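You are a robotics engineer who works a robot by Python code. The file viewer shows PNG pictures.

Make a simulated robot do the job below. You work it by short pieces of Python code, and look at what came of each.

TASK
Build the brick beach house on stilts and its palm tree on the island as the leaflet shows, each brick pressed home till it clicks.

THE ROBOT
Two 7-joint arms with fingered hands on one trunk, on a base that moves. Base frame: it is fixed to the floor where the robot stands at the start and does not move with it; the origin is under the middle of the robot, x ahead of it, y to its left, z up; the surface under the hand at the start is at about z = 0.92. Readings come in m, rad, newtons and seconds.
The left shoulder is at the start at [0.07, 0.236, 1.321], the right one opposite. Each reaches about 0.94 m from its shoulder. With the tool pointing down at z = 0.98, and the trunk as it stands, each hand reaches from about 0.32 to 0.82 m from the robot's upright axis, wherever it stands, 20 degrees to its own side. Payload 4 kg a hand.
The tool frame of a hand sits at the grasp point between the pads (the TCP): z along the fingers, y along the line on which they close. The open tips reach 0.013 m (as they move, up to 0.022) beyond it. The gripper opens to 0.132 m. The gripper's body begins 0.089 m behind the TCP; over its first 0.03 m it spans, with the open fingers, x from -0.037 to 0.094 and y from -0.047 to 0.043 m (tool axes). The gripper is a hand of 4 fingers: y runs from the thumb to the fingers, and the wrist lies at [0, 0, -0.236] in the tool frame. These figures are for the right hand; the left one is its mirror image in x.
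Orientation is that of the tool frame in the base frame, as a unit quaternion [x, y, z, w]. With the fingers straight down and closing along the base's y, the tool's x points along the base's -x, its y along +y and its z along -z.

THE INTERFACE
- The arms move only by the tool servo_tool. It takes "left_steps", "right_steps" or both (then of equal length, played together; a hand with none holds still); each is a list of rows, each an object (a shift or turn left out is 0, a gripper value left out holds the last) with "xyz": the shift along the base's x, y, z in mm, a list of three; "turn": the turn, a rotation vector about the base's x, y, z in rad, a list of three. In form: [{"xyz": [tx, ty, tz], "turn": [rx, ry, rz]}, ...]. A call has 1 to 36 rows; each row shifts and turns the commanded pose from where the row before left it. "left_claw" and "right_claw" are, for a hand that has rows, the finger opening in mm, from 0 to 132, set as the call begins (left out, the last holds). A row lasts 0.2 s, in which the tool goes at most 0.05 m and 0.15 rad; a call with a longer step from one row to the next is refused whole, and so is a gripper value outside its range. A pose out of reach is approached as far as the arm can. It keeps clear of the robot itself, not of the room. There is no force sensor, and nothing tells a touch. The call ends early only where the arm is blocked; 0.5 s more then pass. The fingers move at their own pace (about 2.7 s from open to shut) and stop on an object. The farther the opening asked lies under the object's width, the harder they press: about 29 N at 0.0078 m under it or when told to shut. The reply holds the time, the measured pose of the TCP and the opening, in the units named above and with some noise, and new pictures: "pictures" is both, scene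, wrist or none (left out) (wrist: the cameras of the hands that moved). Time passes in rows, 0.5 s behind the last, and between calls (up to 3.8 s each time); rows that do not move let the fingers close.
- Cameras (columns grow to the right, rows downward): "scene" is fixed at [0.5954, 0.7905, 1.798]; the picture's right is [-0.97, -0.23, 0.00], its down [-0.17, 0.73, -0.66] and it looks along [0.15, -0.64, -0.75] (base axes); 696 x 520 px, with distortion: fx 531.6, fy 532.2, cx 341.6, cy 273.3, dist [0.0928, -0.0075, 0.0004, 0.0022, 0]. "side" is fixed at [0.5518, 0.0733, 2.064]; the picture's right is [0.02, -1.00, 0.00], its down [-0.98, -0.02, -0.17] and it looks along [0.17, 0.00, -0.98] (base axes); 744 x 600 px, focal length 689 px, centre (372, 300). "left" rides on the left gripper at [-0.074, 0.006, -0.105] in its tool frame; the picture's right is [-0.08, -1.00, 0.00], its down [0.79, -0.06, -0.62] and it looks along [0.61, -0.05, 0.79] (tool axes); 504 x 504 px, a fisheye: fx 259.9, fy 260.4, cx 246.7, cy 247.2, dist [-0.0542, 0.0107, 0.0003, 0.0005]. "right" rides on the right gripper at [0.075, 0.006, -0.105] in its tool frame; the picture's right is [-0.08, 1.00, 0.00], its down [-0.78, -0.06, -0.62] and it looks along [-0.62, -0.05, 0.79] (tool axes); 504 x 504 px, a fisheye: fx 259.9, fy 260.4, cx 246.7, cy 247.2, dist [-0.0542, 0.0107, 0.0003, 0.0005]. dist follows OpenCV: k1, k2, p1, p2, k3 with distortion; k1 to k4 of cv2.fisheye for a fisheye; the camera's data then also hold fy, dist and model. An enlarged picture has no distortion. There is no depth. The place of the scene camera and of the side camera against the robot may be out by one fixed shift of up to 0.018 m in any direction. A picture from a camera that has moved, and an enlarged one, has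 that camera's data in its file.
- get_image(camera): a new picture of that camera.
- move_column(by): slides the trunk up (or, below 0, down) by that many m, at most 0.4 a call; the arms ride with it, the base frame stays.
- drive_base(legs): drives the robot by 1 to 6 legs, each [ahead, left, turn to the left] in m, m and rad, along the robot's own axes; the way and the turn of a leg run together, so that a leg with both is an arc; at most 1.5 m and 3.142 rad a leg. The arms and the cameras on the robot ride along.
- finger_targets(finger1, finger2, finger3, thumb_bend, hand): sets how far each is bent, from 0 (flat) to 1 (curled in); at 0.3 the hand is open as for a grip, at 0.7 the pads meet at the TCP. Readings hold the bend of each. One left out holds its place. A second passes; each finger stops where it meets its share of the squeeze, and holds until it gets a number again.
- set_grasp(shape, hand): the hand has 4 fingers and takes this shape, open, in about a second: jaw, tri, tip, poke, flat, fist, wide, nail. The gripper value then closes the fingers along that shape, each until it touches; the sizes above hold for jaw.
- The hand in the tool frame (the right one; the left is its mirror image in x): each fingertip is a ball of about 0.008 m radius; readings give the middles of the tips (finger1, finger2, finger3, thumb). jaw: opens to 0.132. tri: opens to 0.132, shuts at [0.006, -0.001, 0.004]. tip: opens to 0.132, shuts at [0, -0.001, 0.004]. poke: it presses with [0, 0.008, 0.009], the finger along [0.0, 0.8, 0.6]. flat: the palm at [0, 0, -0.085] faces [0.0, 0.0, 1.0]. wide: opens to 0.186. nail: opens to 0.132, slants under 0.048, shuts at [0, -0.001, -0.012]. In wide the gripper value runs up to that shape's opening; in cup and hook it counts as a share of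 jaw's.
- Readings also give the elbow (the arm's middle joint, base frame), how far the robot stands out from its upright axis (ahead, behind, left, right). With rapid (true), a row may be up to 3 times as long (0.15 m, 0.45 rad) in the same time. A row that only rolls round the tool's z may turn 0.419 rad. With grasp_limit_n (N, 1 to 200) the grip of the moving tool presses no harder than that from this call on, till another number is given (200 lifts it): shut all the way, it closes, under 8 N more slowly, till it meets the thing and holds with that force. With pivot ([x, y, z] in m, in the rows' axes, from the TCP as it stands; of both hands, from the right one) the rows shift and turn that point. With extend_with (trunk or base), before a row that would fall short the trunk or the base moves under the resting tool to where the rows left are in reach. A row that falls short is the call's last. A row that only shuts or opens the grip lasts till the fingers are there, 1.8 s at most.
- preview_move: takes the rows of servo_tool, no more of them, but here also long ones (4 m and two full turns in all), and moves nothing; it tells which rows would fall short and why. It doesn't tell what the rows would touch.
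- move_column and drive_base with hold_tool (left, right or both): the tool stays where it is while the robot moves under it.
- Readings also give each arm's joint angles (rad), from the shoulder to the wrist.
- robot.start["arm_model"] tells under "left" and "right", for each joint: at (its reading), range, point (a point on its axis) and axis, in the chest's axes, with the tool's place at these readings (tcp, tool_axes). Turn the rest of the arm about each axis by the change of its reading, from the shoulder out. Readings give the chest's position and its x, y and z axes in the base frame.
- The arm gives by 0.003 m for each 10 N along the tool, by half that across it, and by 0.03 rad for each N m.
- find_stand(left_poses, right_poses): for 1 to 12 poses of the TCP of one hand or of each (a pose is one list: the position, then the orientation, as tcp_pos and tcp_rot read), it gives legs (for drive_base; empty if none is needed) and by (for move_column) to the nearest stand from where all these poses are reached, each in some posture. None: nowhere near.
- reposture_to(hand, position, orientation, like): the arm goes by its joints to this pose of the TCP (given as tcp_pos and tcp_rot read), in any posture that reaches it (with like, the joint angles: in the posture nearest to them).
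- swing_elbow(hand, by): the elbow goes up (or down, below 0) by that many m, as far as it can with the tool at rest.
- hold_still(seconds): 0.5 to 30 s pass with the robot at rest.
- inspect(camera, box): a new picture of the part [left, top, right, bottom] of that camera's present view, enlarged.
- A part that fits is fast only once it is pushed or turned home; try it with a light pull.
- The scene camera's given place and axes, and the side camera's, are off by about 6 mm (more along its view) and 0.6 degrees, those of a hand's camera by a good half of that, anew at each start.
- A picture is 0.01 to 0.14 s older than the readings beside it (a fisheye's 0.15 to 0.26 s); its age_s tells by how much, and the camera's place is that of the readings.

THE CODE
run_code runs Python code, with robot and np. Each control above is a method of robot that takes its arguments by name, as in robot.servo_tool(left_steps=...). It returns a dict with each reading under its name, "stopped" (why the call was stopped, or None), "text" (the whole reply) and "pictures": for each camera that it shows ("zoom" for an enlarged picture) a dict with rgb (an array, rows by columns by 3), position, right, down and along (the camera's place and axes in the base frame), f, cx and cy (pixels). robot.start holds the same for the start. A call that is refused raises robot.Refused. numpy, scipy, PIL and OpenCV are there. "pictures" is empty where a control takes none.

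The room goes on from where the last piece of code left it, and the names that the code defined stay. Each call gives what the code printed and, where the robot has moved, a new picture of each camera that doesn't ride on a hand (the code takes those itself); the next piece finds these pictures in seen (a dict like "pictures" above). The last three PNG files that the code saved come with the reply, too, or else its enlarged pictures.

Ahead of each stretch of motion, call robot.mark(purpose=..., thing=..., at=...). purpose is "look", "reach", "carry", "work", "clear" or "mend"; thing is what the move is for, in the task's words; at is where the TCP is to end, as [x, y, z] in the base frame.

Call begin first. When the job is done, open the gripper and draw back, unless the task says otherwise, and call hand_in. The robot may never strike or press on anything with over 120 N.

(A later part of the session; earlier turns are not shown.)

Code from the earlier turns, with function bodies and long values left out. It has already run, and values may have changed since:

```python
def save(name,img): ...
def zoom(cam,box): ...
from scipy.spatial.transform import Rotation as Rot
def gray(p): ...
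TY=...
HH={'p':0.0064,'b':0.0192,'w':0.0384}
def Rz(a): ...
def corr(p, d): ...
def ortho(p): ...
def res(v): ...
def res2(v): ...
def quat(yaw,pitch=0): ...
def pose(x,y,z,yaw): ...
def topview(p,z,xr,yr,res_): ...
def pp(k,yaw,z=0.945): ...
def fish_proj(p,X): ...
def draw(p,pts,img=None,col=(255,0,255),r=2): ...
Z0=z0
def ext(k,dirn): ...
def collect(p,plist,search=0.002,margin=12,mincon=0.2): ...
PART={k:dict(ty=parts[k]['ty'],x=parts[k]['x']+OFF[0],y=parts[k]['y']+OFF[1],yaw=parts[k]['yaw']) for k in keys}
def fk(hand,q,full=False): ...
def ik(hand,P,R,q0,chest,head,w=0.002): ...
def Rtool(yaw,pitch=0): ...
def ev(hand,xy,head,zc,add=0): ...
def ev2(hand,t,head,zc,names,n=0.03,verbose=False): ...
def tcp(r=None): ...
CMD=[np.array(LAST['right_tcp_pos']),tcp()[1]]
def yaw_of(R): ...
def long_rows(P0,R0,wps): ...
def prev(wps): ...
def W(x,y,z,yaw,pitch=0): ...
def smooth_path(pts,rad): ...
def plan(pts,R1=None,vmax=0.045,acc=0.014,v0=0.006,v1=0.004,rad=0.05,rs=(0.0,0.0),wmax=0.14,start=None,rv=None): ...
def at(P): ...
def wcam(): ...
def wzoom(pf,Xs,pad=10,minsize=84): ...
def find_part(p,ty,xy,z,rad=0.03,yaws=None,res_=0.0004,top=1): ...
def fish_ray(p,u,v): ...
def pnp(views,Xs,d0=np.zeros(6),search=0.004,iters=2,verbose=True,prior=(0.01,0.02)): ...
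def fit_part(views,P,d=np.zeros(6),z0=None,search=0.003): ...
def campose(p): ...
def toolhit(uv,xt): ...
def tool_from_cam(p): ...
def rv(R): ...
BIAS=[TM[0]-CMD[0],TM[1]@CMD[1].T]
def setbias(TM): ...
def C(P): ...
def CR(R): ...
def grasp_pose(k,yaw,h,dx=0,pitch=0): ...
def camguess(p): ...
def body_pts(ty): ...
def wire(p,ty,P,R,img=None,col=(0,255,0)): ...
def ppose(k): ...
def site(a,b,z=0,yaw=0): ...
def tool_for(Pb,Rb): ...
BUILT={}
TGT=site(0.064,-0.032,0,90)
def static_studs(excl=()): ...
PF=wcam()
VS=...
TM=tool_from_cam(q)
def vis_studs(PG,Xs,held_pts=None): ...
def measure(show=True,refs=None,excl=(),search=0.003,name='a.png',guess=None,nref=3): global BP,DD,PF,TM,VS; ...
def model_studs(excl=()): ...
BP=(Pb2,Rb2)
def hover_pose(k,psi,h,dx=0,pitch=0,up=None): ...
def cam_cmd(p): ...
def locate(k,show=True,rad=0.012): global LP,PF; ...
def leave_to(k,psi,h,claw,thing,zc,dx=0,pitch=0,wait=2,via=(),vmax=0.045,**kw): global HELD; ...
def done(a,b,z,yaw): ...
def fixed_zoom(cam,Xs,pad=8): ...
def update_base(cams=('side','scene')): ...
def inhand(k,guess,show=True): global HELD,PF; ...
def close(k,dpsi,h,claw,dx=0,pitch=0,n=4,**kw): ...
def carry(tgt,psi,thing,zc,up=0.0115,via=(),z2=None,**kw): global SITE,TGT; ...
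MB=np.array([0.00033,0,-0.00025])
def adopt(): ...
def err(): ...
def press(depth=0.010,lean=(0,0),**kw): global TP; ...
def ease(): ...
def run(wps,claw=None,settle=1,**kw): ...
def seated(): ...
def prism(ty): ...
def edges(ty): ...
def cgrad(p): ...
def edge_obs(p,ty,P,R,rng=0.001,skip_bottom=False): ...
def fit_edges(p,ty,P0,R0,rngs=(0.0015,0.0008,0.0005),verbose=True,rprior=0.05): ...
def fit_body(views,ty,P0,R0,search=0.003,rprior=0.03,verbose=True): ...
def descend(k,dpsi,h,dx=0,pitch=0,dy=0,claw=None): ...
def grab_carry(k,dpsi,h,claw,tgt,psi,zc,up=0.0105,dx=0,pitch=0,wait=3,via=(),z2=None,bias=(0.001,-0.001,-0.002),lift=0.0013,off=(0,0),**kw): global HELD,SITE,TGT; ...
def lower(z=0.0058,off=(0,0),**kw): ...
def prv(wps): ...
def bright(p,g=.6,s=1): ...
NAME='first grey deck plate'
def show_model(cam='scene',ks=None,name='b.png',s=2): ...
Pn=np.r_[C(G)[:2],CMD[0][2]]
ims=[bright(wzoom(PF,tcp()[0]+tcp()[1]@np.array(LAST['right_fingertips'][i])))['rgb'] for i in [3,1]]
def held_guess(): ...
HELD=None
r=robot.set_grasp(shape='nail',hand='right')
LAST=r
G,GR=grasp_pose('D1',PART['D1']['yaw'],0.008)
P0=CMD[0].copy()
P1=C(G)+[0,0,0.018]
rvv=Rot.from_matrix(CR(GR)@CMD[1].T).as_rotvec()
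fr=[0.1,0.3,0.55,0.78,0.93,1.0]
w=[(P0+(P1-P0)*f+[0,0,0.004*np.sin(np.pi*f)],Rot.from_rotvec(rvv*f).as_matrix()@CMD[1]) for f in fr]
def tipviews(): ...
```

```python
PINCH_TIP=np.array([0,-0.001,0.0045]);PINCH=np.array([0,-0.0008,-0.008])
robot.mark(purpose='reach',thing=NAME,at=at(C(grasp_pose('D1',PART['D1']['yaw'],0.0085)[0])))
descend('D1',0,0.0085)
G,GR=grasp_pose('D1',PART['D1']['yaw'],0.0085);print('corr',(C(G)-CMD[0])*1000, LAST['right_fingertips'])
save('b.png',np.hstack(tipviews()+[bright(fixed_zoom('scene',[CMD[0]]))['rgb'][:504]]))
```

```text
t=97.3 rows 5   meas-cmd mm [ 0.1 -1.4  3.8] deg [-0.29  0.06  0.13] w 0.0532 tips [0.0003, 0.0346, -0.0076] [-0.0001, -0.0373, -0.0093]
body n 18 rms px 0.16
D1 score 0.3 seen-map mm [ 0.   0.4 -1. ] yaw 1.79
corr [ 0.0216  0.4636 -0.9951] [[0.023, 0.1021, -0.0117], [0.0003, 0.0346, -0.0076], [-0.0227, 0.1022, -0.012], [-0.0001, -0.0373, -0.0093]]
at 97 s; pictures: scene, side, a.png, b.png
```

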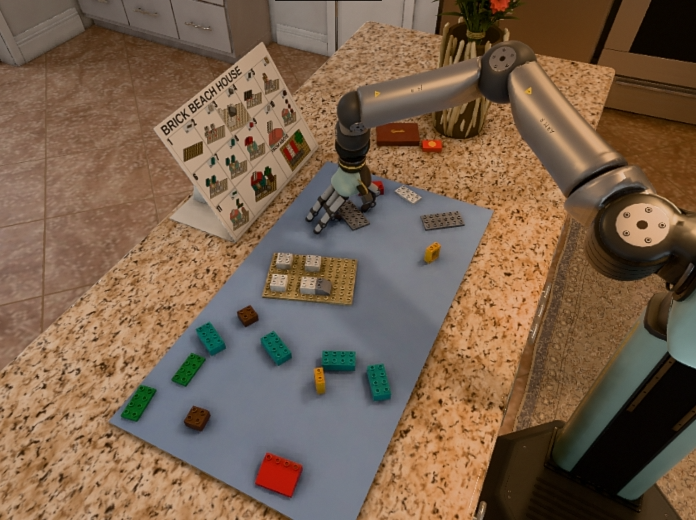

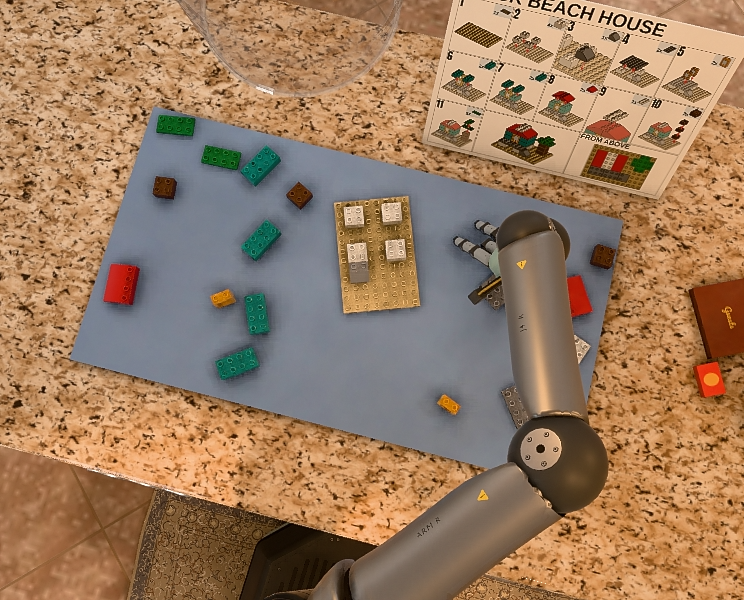

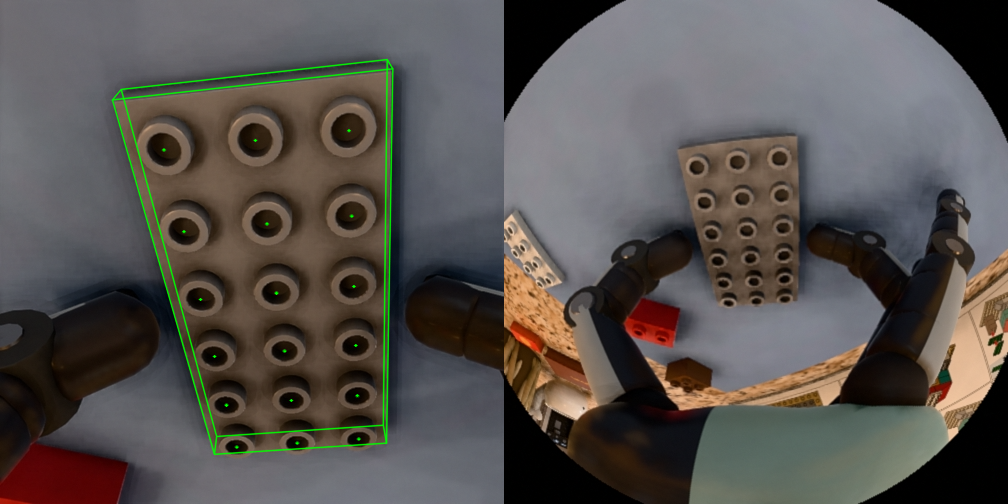

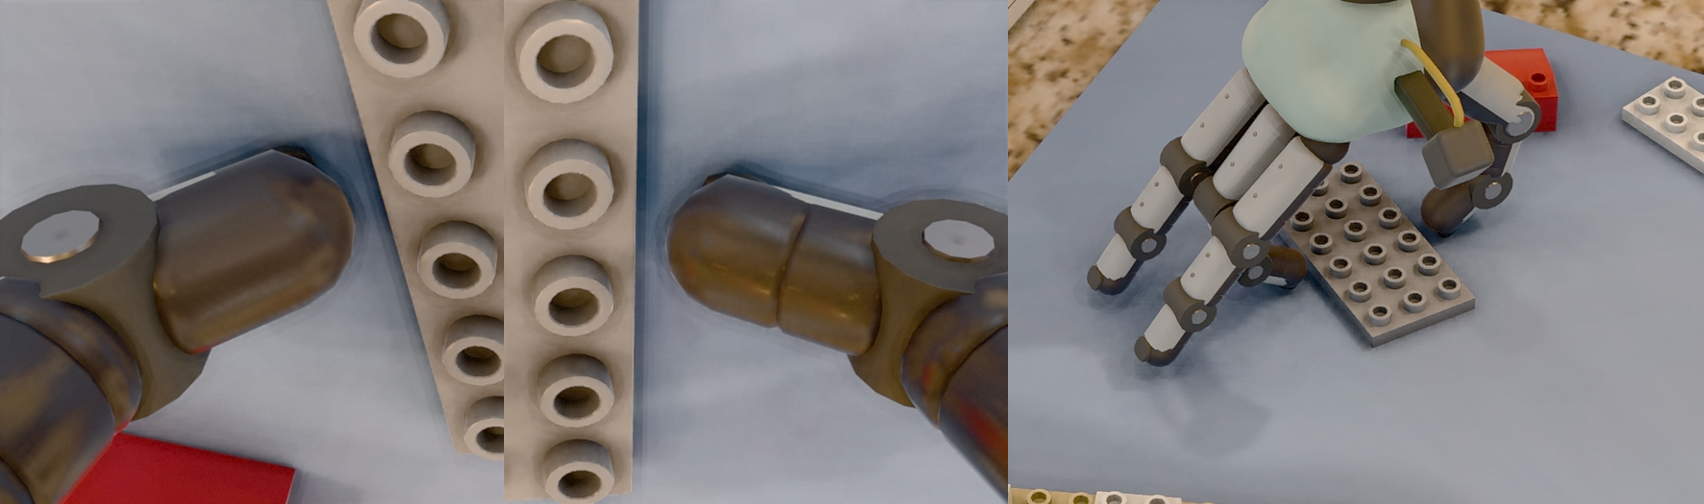

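```python
run([(CMD[0]+[0,0,0.0008],CMD[1])]*5,claw=0,grasp_limit_n=5)
inhand('D1',ppose('D1'));print(LAST['right_fingertips'],LAST['right_bend'])
save('b.png',np.hstack(tipviews()+[bright(fixed_zoom('scene',[CMD[0]]))['rgb'][:504]]))
```

```text
t=99.0 rows 6   meas-cmd mm [-0.3 -0.1  0.9] deg [-0.03 -0.19  0.23] w 0.0394 tips [0.0004, 0.0282, -0.0113] [-0.0002, -0.0307, -0.0116]
body n 18 rms px 0.2
in tool [-0.4 -1.   0.9] moved [ 0.  -0.9  1.4] [ 0.2 -0.5  0.1]
[[0.0231, 0.0946, -0.0048], [0.0004, 0.0282, -0.0113], [-0.0226, 0.0931, -0.0051], [-0.0002, -0.0307, -0.0116]] [0.1, 0.62, 0.11, 0.44]
at 99 s; pictures: scene, side, g.png, b.png
```

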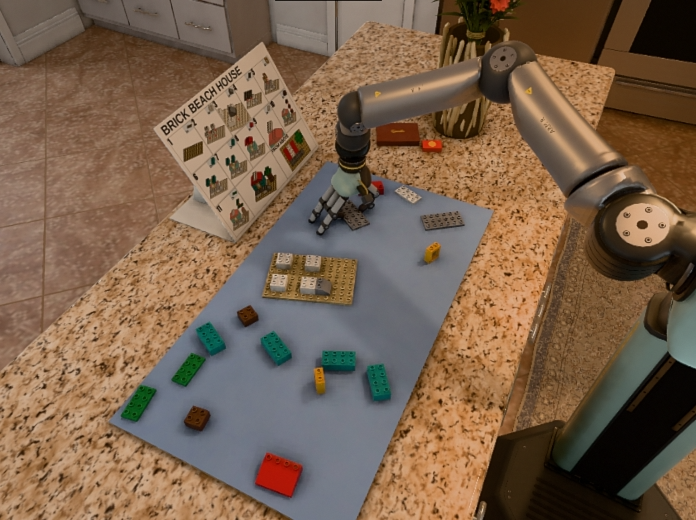

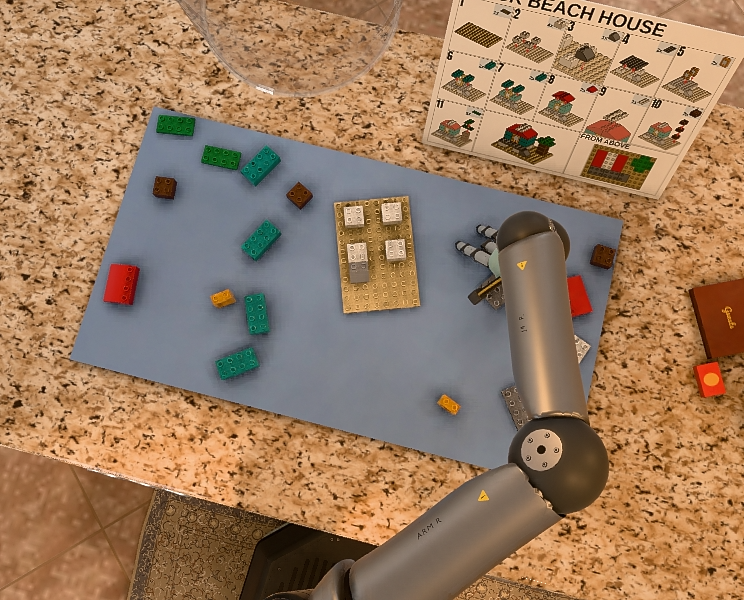

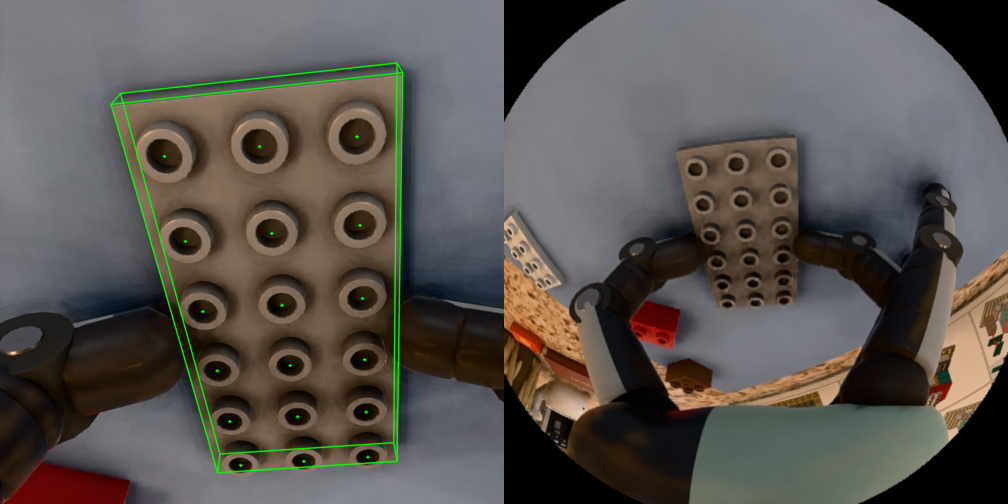

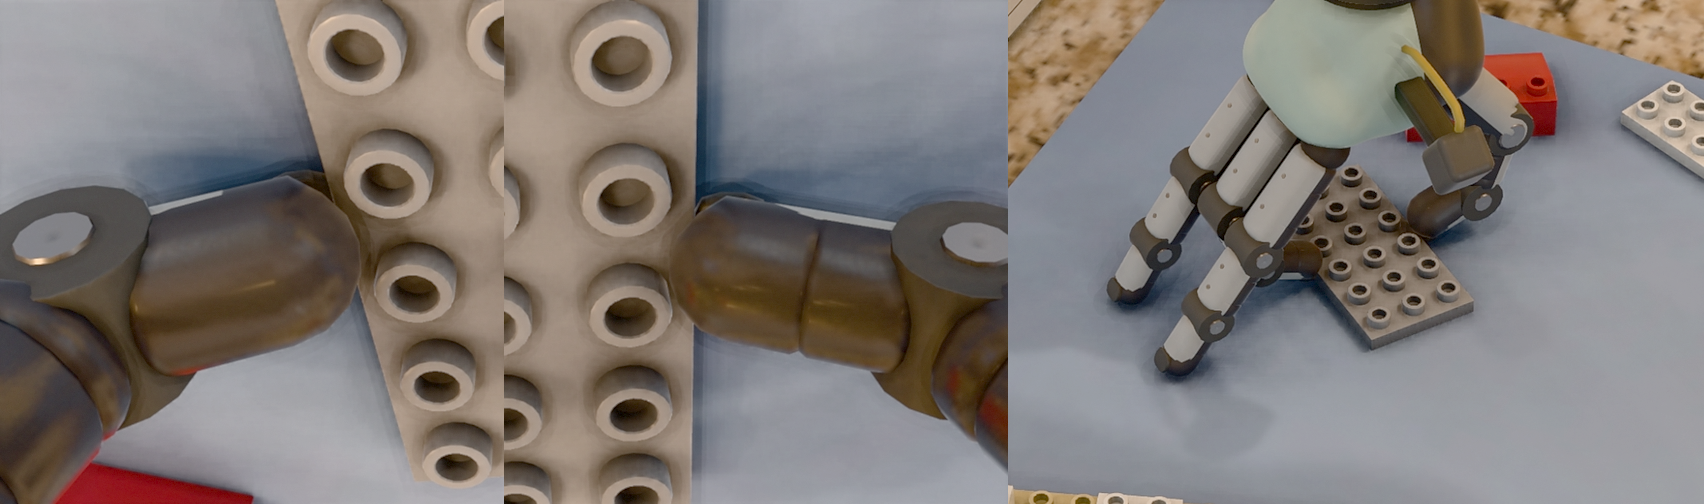

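```python
robot.mark(purpose='carry',thing=NAME,at=at(C(site(0.056,0,0.0192+0.001)[0])))
P0=CMD[0].copy();g0=held_guess()
run([(P0+[0,0,z],CMD[1]) for z in [0.003,0.009,0.016]])
try: inhand('D1',held_guess())
except Exception as e: print('fail',e)
print(LAST['right_fingertips'],LAST['right_bend'])
save('b.png',np.hstack(tipviews()+[bright(fixed_zoom('scene',[CMD[0]]))['rgb'][:504]]))
```

```text
t=100.1 rows 4   meas-cmd mm [-1.  -0.4  1.2] deg [-0.03 -0.19  0.23] w 0.0394 tips [0.0004, 0.0282, -0.0113] [-0.0002, -0.0307, -0.0116]
body n 18 rms px 0.2
in tool [-0.7 -0.7  1.4] moved [ 0.4 -0.  -0.5] [-0.4  0.4 -0.7]
[[0.0231, 0.0872, -0.0002], [0.0004, 0.0282, -0.0113], [-0.0233, 0.083, 0.0021], [-0.0002, -0.0307, -0.0116]] [0.15, 0.62, 0.22, 0.44]
at 100 s; pictures: scene, side, g.png, b.png
```

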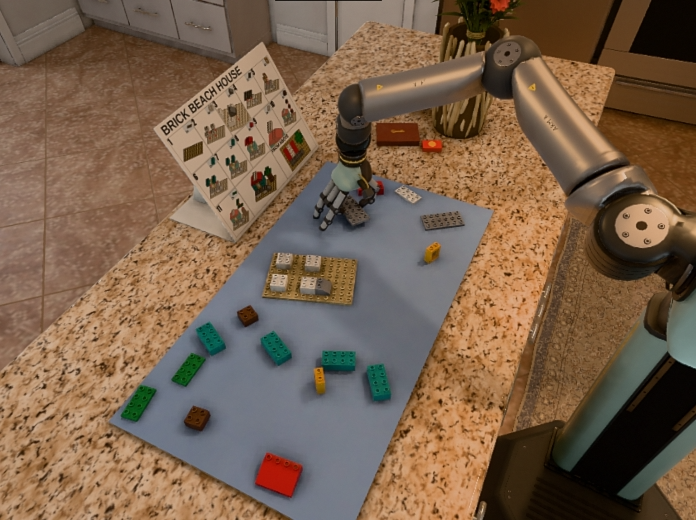

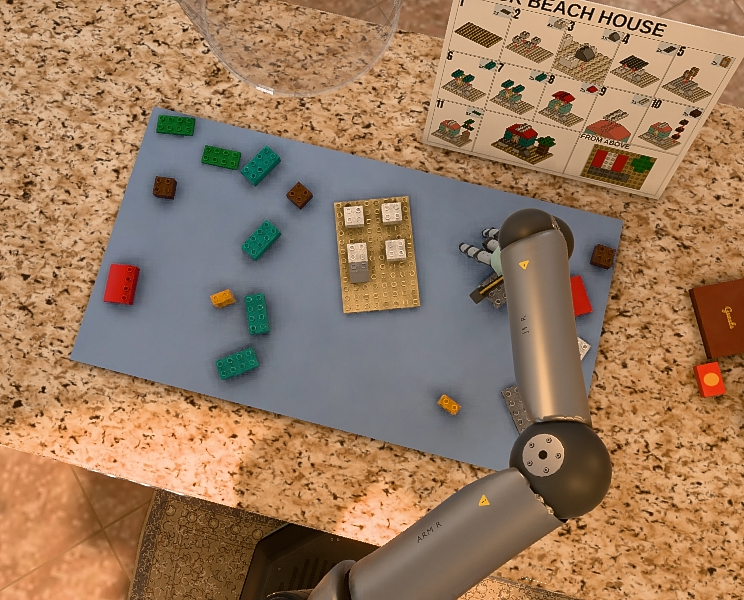

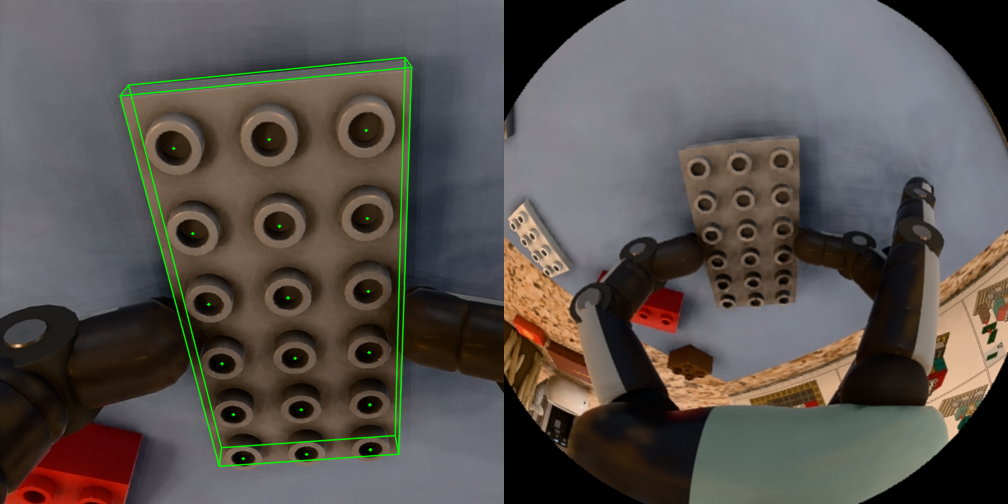

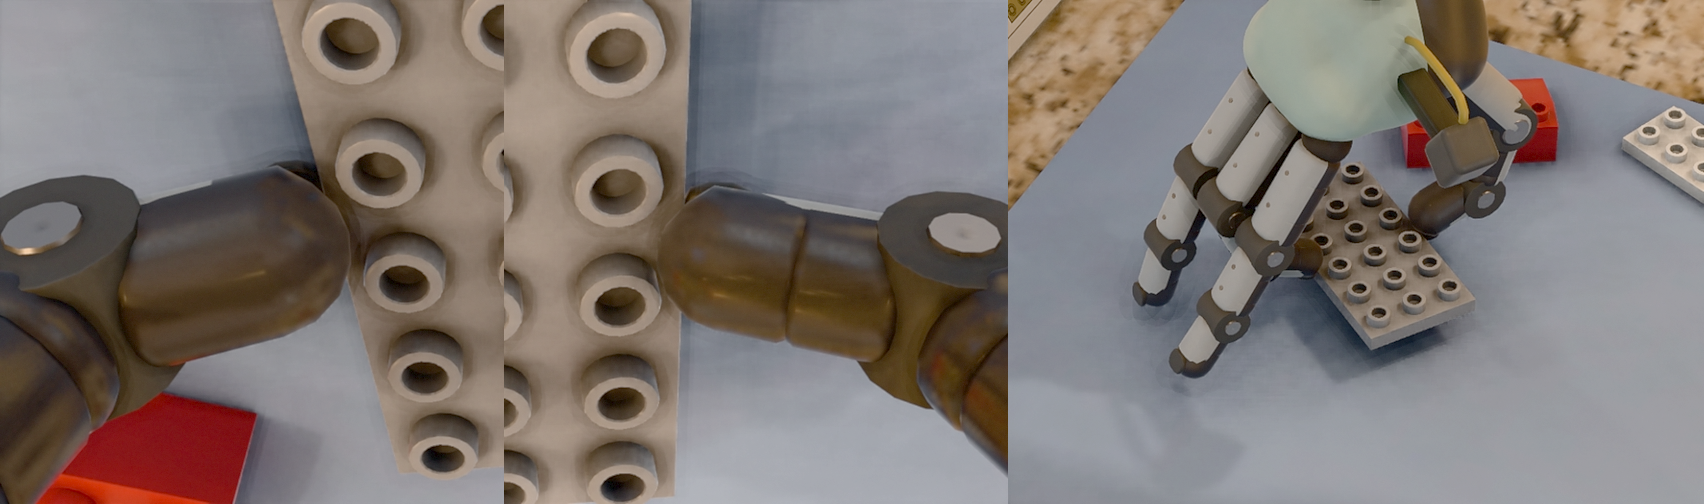

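```python
def carry2(tgt,psi,zc,up=0.0105,off=(0,0),bias=(0.001,-0.001,-0.004),via=(),z2=None,**kw):
    """zc: height of the part's underside over the mat on the way"""
    global TGT,SITE
    a,b,z=tgt
    best=min([0,90,180,270],key=lambda y:abs((np.degrees(yaw_of(site(a,b,z,y)[1]@HELD['R'].T))-psi+180)%360-180))
    SITE=(a,b,z,best);TGT=site(*SITE)
    if bias is not None: BIAS[0]=np.array(bias)
    T,TR=tool_for(site(a+off[0],b+off[1],z+up)[0],TGT[1]);print('site',SITE,'tool yaw',round(np.degrees(yaw_of(TR)),1))
    zt=Z0+zc+HELD['P'][2]-BIAS[0][2];z2=max(C(T)[2]+0.02,zt if z2 is None else Z0+z2+HELD['P'][2]-BIAS[0][2])
    kw.setdefault('v1',0.002)
    robot.mark(purpose='carry',thing=NAME,at=at(C(tool_for(*TGT)[0])))
    return run(plan([np.r_[CMD[0][:2],zt]]+list(via)+[np.r_[C(T)[:2],z2],C(T)],CR(TR),rs=(0.01,0.03),rad=0.03,**kw))
print(BIAS[0])
carry2((0.056,0,0.0192),-84,0.06,vmax=0.035,acc=0.01)
measure(search=0.004);print(err(),LAST['right_fingertips'])
```

```text
[-0.0024 -0.004   0.0021]
site (0.056, 0, 0.0192, 270) tool yaw -84.2
t=103.0 rows 14   meas-cmd mm [-1.3  1.5  1.4] deg [ 0.   -0.08  0.18] w 0.0394 tips [0.0004, 0.0282, -0.0113] [-0.0002, -0.0307, -0.0116]
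pnp n 41 d [ 1.89 -3.19 -0.49  1.56  2.77 -1.89] rms 0.5
body n 18 rms px 0.22
part-target mm [-0.87  1.18 16.34] deg [ 0.44  0.15 -0.2 ] | in tool [-0.7 -0.6  1.3] | tool-cmd [-0.1  0.1  1.8]
(array([-0.8667,  1.5073, 16.5964]), array([ 0.4351,  0.1488, -0.202 ])) [[0.0231, 0.0872, -0.0002], [0.0004, 0.0282, -0.0113], [-0.0233, 0.083, 0.0021], [-0.0002, -0.0307, -0.0116]]
at 103 s; pictures: scene, side, a.png
```

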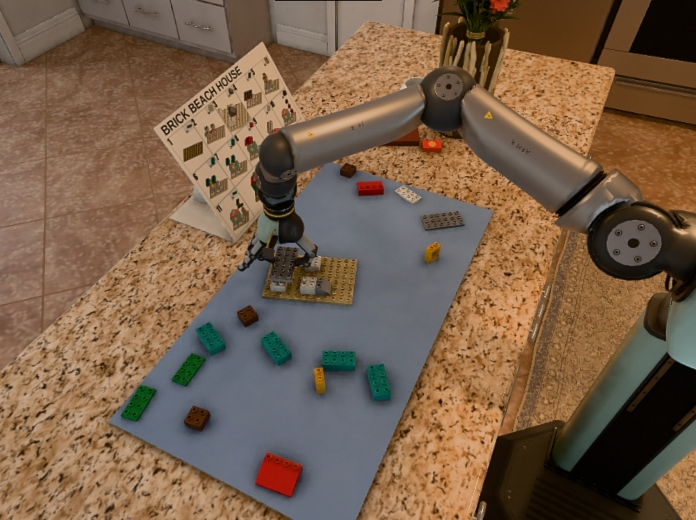

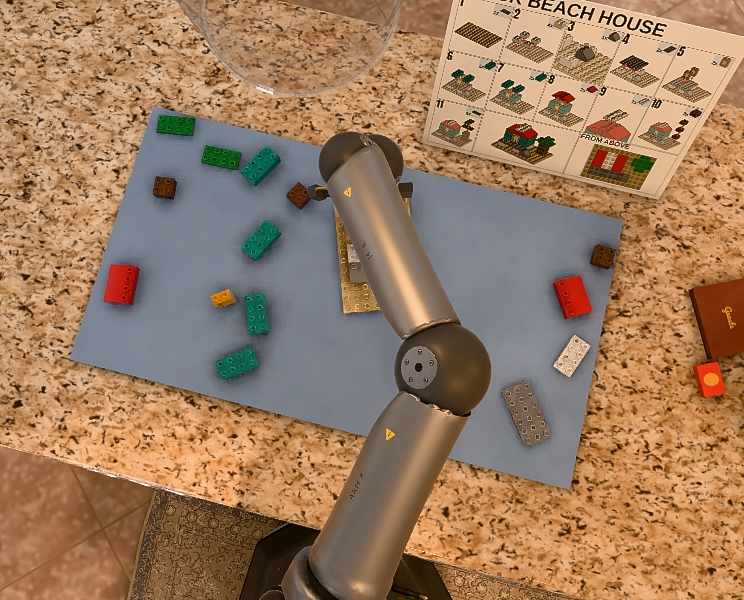

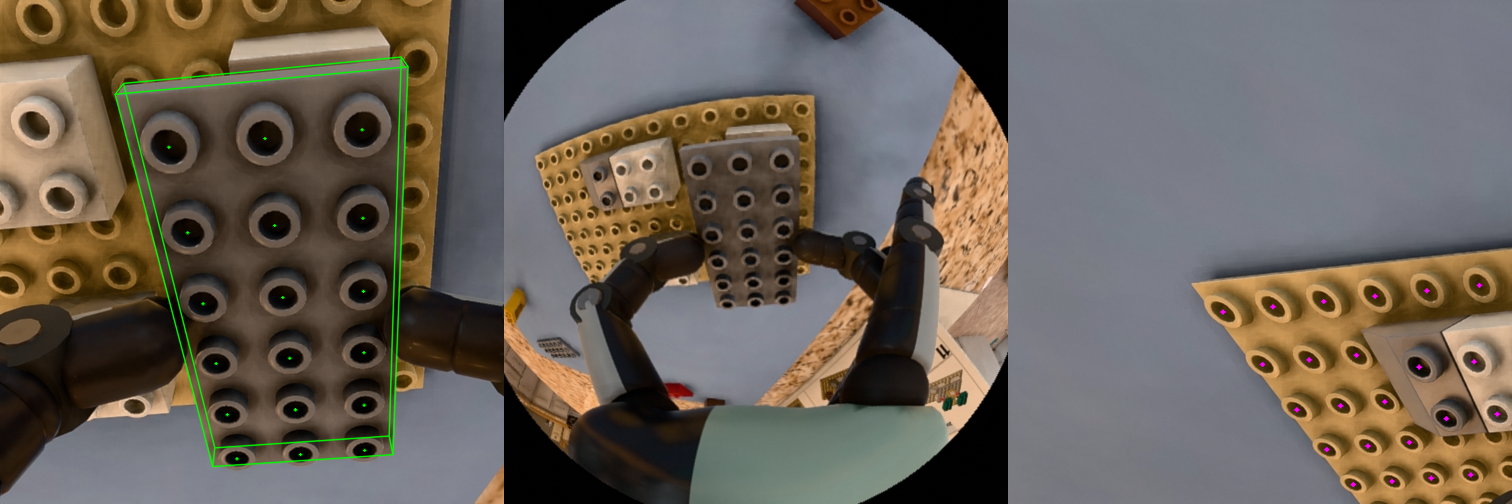

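```python
def occluded(c,Xs,boxes,m=0.002):
    occ=np.zeros(len(Xs),bool)
    for ty,P,R in boxes:
        n=TY[ty]['n'];lo=np.array([-n[0]*.008-m,-n[1]*.008-m,0]);hi=np.array([n[0]*.008+m,n[1]*.008+m,HH[TY[ty]['h']]+0.003])
        a=(Xs-P)@R;d=R.T@(c-P)-a
        with np.errstate(divide='ignore',invalid='ignore'):
            t1,t2=(lo-a)/d,(hi-a)/d
        tn=np.minimum(t1,t2).max(1);tf=np.maximum(t1,t2).min(1)
        occ|=(tn<tf)&(tf>0.002)&(tn<1)
    return occ
def built_boxes(excl=()): return [(v_[0],*site(*v_[1:])) for k,v_ in BUILT.items() if k not in excl]
def measure(show=True,excl=(),search=0.003,name='a.png',guess=None,nref=3):
    global PF,TM,VS,DD,BP
    PF=wcam();d0=camguess(PF)
    Pt,Rt=tcp();dz=(Pt-CMD[0]-[0,-0.001,0.0008]);dz=dz*(np.abs(dz)>0.002);d0[:3]+=dz
    PG=corr(PF,d0);Tn=(CMD[0]+BIAS[0]+dz,BIAS[1]@CMD[1])
    ty=HELD['ty'];Pb,Rb=guess or (Tn[0]+Tn[1]@HELD['P'],Tn[1]@HELD['R'])
    S_=model_studs(excl);S_=S_[~occluded(PG['position'],S_,built_boxes(excl)+[(ty,Pb,Rb)])]
    uv=fish_proj(PG,S_);ok=(np.hypot(uv[:,0]-247,uv[:,1]-247)<240)&((uv[:,1]<215)|((uv[:,0]>150)&(uv[:,0]<340)&(uv[:,1]<390)))
    VS=[wzoom(PG,edges(ty).reshape(-1,3)@Rb.T+Pb,pad=10)]
    rem=uv[ok]
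    for n in range(nref):
        if len(rem)<2: break
        cnt=[np.sqrt((np.abs(rem-c)<48).all(1).sum())*(1-0.002*np.hypot(*(c-247))) for c in rem];c=rem[int(np.argmax(cnt))]
        m=(np.abs(rem-c)<48).all(1);c=(rem[m].min(0)+rem[m].max(0))/2
        x0,y0=np.clip(c-58,0,504-116);VS.append(ortho(zoom('right',[x0,y0,x0+116,y0+116])));rem=rem[~m]
    for p in VS: gray(p)
    DD,O=pnp(VS,S_,d0,search=search,iters=3)
    q=corr(VS[0],DD);TM=tool_from_cam(q)
    if guess is None: Pb,Rb=TM[0]+TM[1]@HELD['P'],TM[1]@HELD['R']
    BP=fit_body([q],ty,Pb,Rb,search=search,rprior=0.03 if len(TY[ty]['st'])>2 and ty!='s34' else 0.01)
    if BP is not None:
        e,a=err()
        print('ERR mm',e.round(2),'deg',a.round(2),'| in tool',(TM[1].T@(BP[0]-TM[0])*1000).round(1),'| tool-cmd',((TM[0]-CMD[0])*1000).round(1))
    if show:
        im=wire(q,ty,*(BP or (Pb,Rb)));ref=VS[1] if len(VS)>1 else VS[0]
        save(name,np.hstack([im,PF['rgb'],draw(corr(ref,DD),[X for p,X,u in O if p is ref])]))
    return BP
MB0=MB.copy();MB=MB0*0.5
measure(show=False,search=0.005)
lower(0.0062);
```

```text
pnp n 46 d [ 1.93 -3.16 -0.48  1.45  2.97 -1.73] rms 0.36
body n 18 rms px 0.22
ERR mm [-0.84  1.37 16.49] deg [ 0.43  0.16 -0.19] | in tool [-0.7 -0.6  1.3] | tool-cmd [-0.   0.1  1.8]
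t=104.1 rows 3   meas-cmd mm [ 0.2 -0.4 -0.4] deg [-0.08  0.27 -0.1 ] w 0.0394 tips [0.0004, 0.0282, -0.0113] [-0.0002, -0.0307, -0.0116]
pnp n 42 d [ 1.59 -2.61 -0.7   1.79  1.89 -0.88] rms 0.44
body n 18 rms px 0.29
ERR mm [-0.42 -1.36  5.17] deg [-0.16  0.11 -0.19] | in tool [-0.7 -0.6  1.3] | tool-cmd [-0.3 -1.3  0.8]
at 104 s; pictures: scene, side, a.png
```

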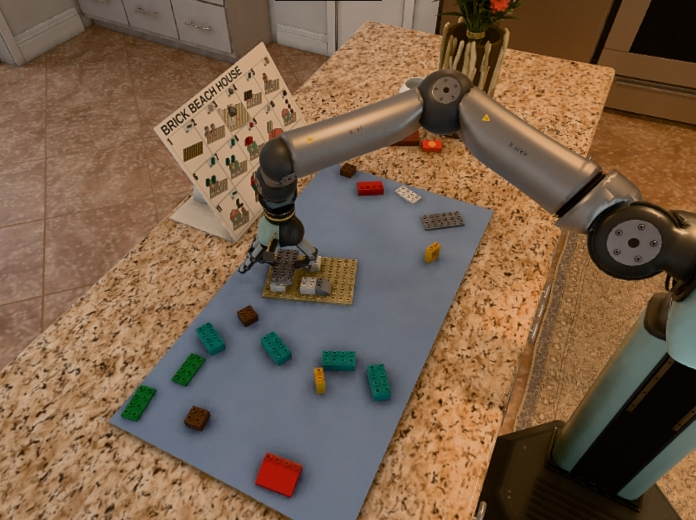

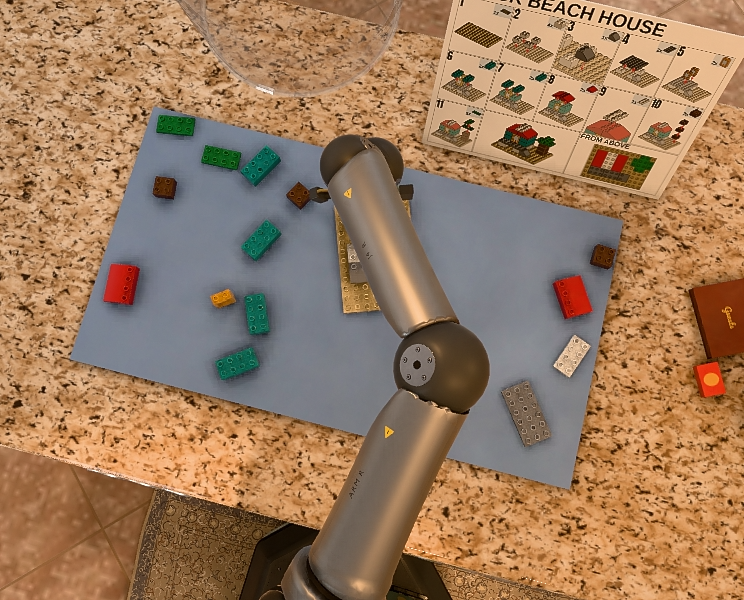

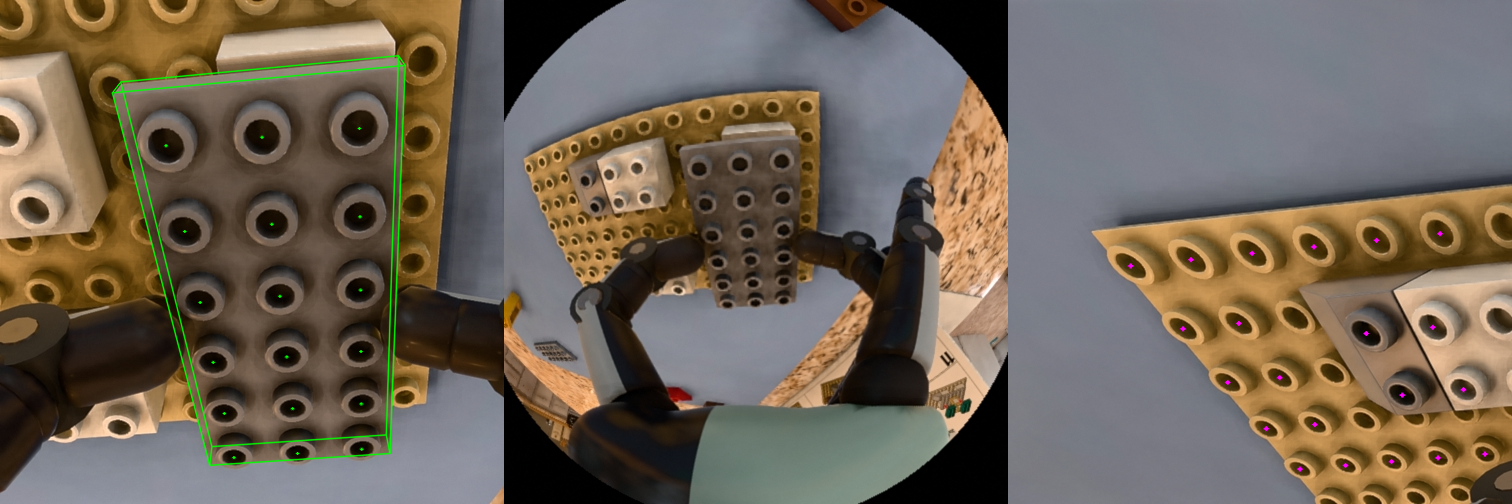

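```python
def engage(z=0.0015,hold=2,**kw):
    global TP
    adopt();T,TR=tool_for(TGT[0],TGT[1]);TP=(C(T),CR(TR));z0=CMD[0][2]-TP[0][2]
    run([(TP[0]+[0,0,max(z0,0.0052)],TP[1])]*hold+[(TP[0]+[0,0,(z+0.0052)/2],TP[1]),(TP[0]+[0,0,z],TP[1])])
    return measure(**kw)
engage();
```

```text
t=105.1 rows 5   meas-cmd mm [-0.9 -1.5  3.4] deg [-0.22 -0.29 -0.04] w 0.0395 tips [0.0004, 0.0282, -0.0113] [-0.0002, -0.0307, -0.0116]
pnp n 35 d [ 0.99 -2.75 -1.69  1.75  3.67  0.29] rms 0.46
body n 18 rms px 0.32
ERR mm [0.02 0.07 3.53] deg [-0.07 -0.64 -0.09] | in tool [-0.7 -0.7  1.3] | tool-cmd [-0.3 -1.2  2.8]
at 105 s; pictures: scene, side, a.png
```

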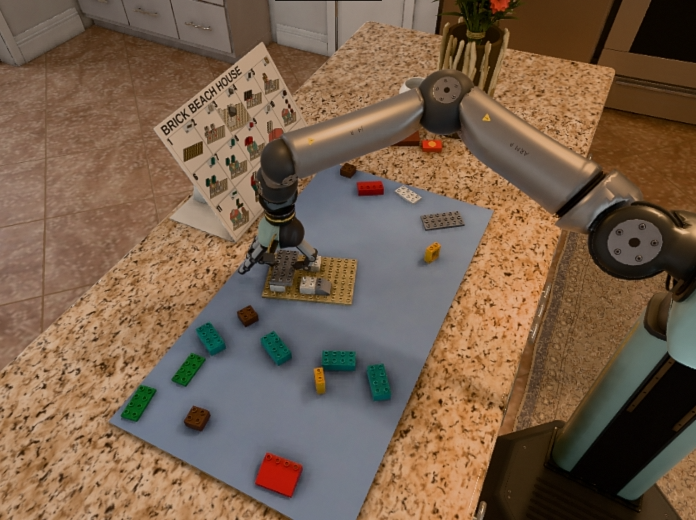

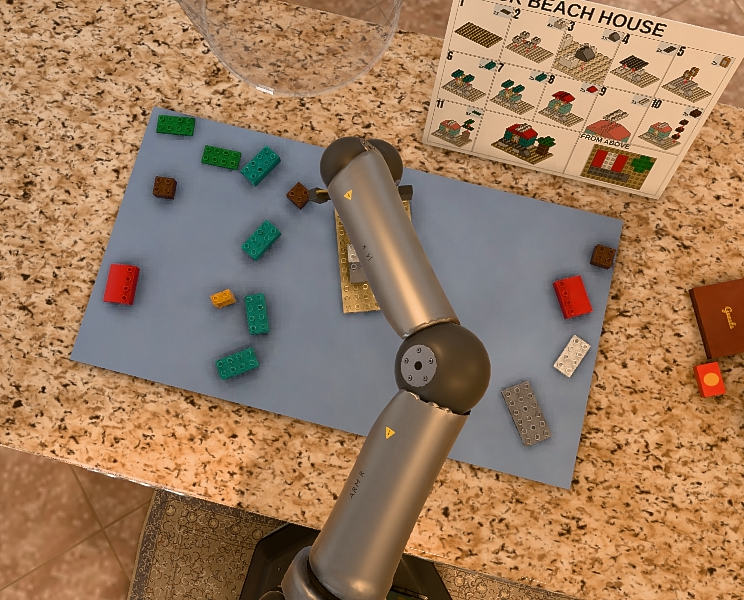

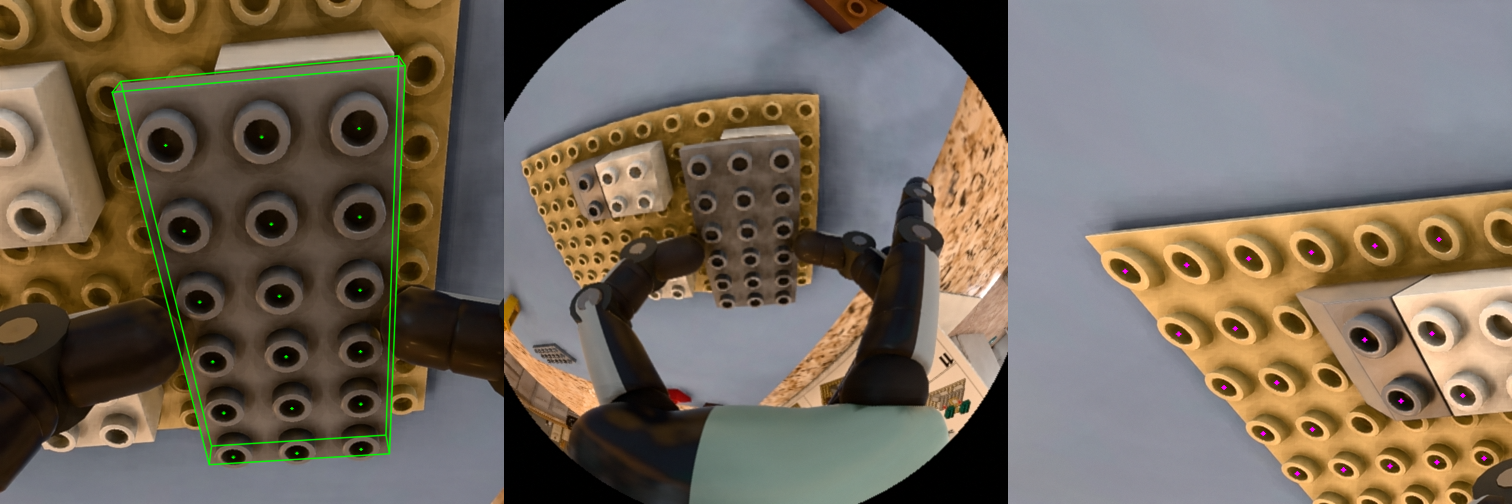

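```python
BSET=np.array([-0.0002,-0.0013,0.0007])
def top_press(a,b,ztop,depth,tipz,claw_open,claw_press,rise=0.012,nwait=2,nclose=4):
    global TP
    BIAS[0]=np.r_[BIAS[0][:2],BSET[2]]
    P0=CMD[0].copy();R0=CMD[1]
    Pc=C(site(a,b,ztop)[0]+[0,0,tipz]-(BIAS[1]@R0)@np.array([0,-0.001,0]));TP=(Pc,R0)
    robot.mark(purpose='work',thing=NAME,at=at(Pc))
    zt=Pc[2]+rise
    run([(P0+[0,0,0.0015],R0)]*nwait+[(np.r_[P0[:2],(P0[2]+zt)/2],R0),(np.r_[P0[:2],zt],R0)],claw=claw_open,settle=0,grasp_limit_n=200)
    w=[(np.r_[P0[:2]+(Pc[:2]-P0[:2])*(i+1)/nclose,zt],R0) for i in range(nclose)]
    zs=np.linspace(rise,-depth,int(np.ceil((rise+depth)/0.004))+1)[1:]
    run(w+[(Pc+[0,0,z],R0) for z in zs],claw=claw_press)
top_press(0.063,0,0.0192+0.0064,0.014,-0.0015,49,8,rise=0.011)
measure(guess=TGT);print(LAST['right_fingertips'])
```

```text
t=106.4 rows 4   meas-cmd mm [0.4 0.3 0.5] deg [-0.3  -0.21 -0.2 ] w 0.0494 tips [-0.0001, 0.0315, -0.0102] [0.0004, -0.0342, -0.0131]
t=109.3 rows 12   meas-cmd mm [-2.2 -0.2 14.1] deg [-0.1  -0.85 -0.37] w 0.0083 tips [0.0002, 0.0096, -0.013] [-0.0001, -0.01, -0.0148]
pnp n 43 d [ 0.03 -2.36 -3.74 -1.4   1.97  2.35] rms 0.55
body n 14 rms px 0.76
ERR mm [0.15 0.1  0.45] deg [-0.18 -3.49 -0.06] | in tool [-0.8 -5.6  2.7] | tool-cmd [-2.7 -0.9 12.9]
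[[0.023, 0.102, -0.0119], [0.0002, 0.0096, -0.013], [-0.0228, 0.102, -0.0124], [-0.0001, -0.01, -0.0148]]
at 109 s; pictures: scene, side, a.png
```

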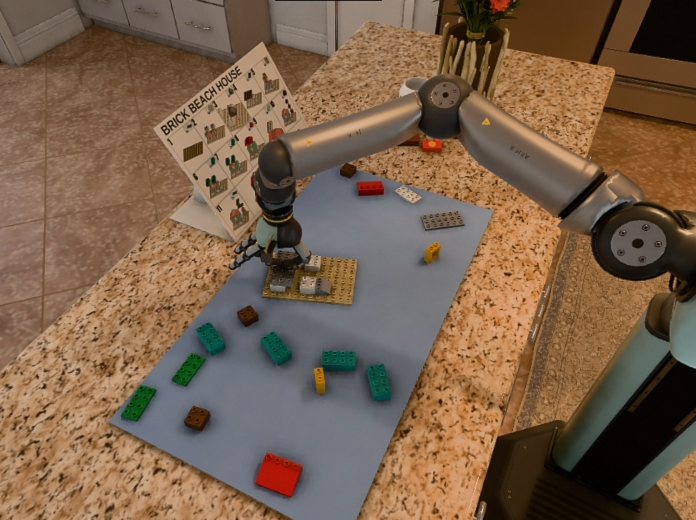

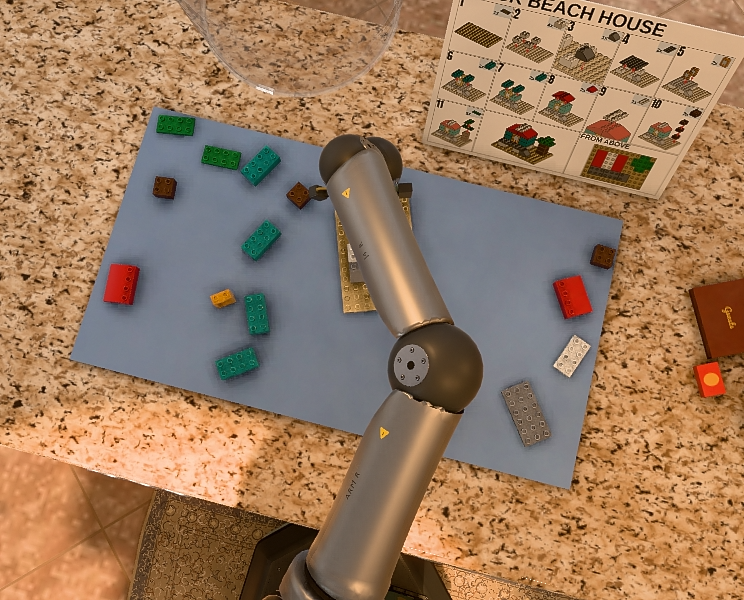

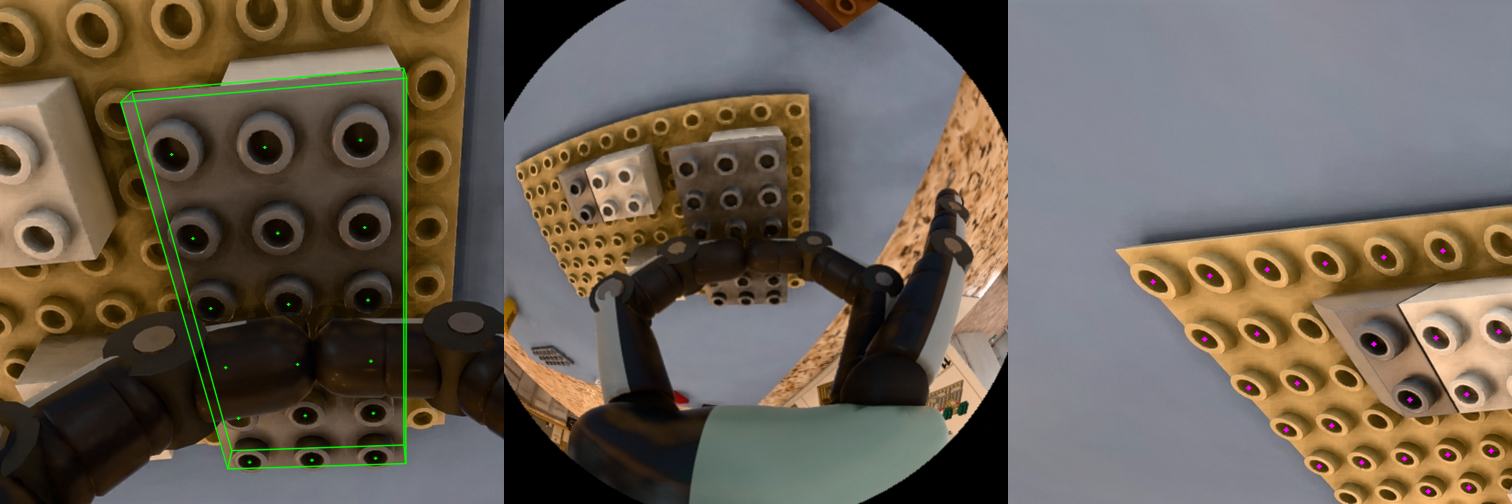

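```python
def repress(da,db,depth,up=0.004):
    global TP
    P0=CMD[0].copy();Pc=TP[0]+Rz(PART['base']['yaw'])@np.array([da,db,0]);R0=CMD[1]
    robot.mark(purpose='work',thing=NAME,at=at(Pc))
    zs=np.linspace(up,-depth,int(np.ceil((up+depth)/0.004))+1)[1:]
    run([(TP[0]+[0,0,(P0[2]-TP[0][2])/3],R0),(TP[0]+[0,0,up],R0),(Pc+[0,0,up],R0)]+[(Pc+[0,0,z],R0) for z in zs]);TP=(Pc,R0)
repress(0.009,0,0.016,up=0.002)
measure(guess=TGT);print(LAST['right_fingertips'])
```

```text
t=111.6 rows 9   meas-cmd mm [-4.8 -1.3 15.9] deg [-0.22 -0.12 -0.45] w 0.0121 tips [0.0001, 0.0126, -0.0103] [0.0004, -0.0125, -0.0158]
pnp n 46 d [-0.05 -2.73 -1.21 -0.55  2.87  1.22] rms 0.6
body n 13 rms px 0.58
ERR mm [-0.03  0.14  0.1 ] deg [-0.08 -0.02 -0.08] | in tool [ -0.2 -12.6   3.7] | tool-cmd [-4.8 -1.7 15.7]
[[0.023, 0.102, -0.0119], [0.0001, 0.0126, -0.0103], [-0.0228, 0.102, -0.0124], [0.0004, -0.0125, -0.0158]]
at 112 s; pictures: scene, side, a.png
```

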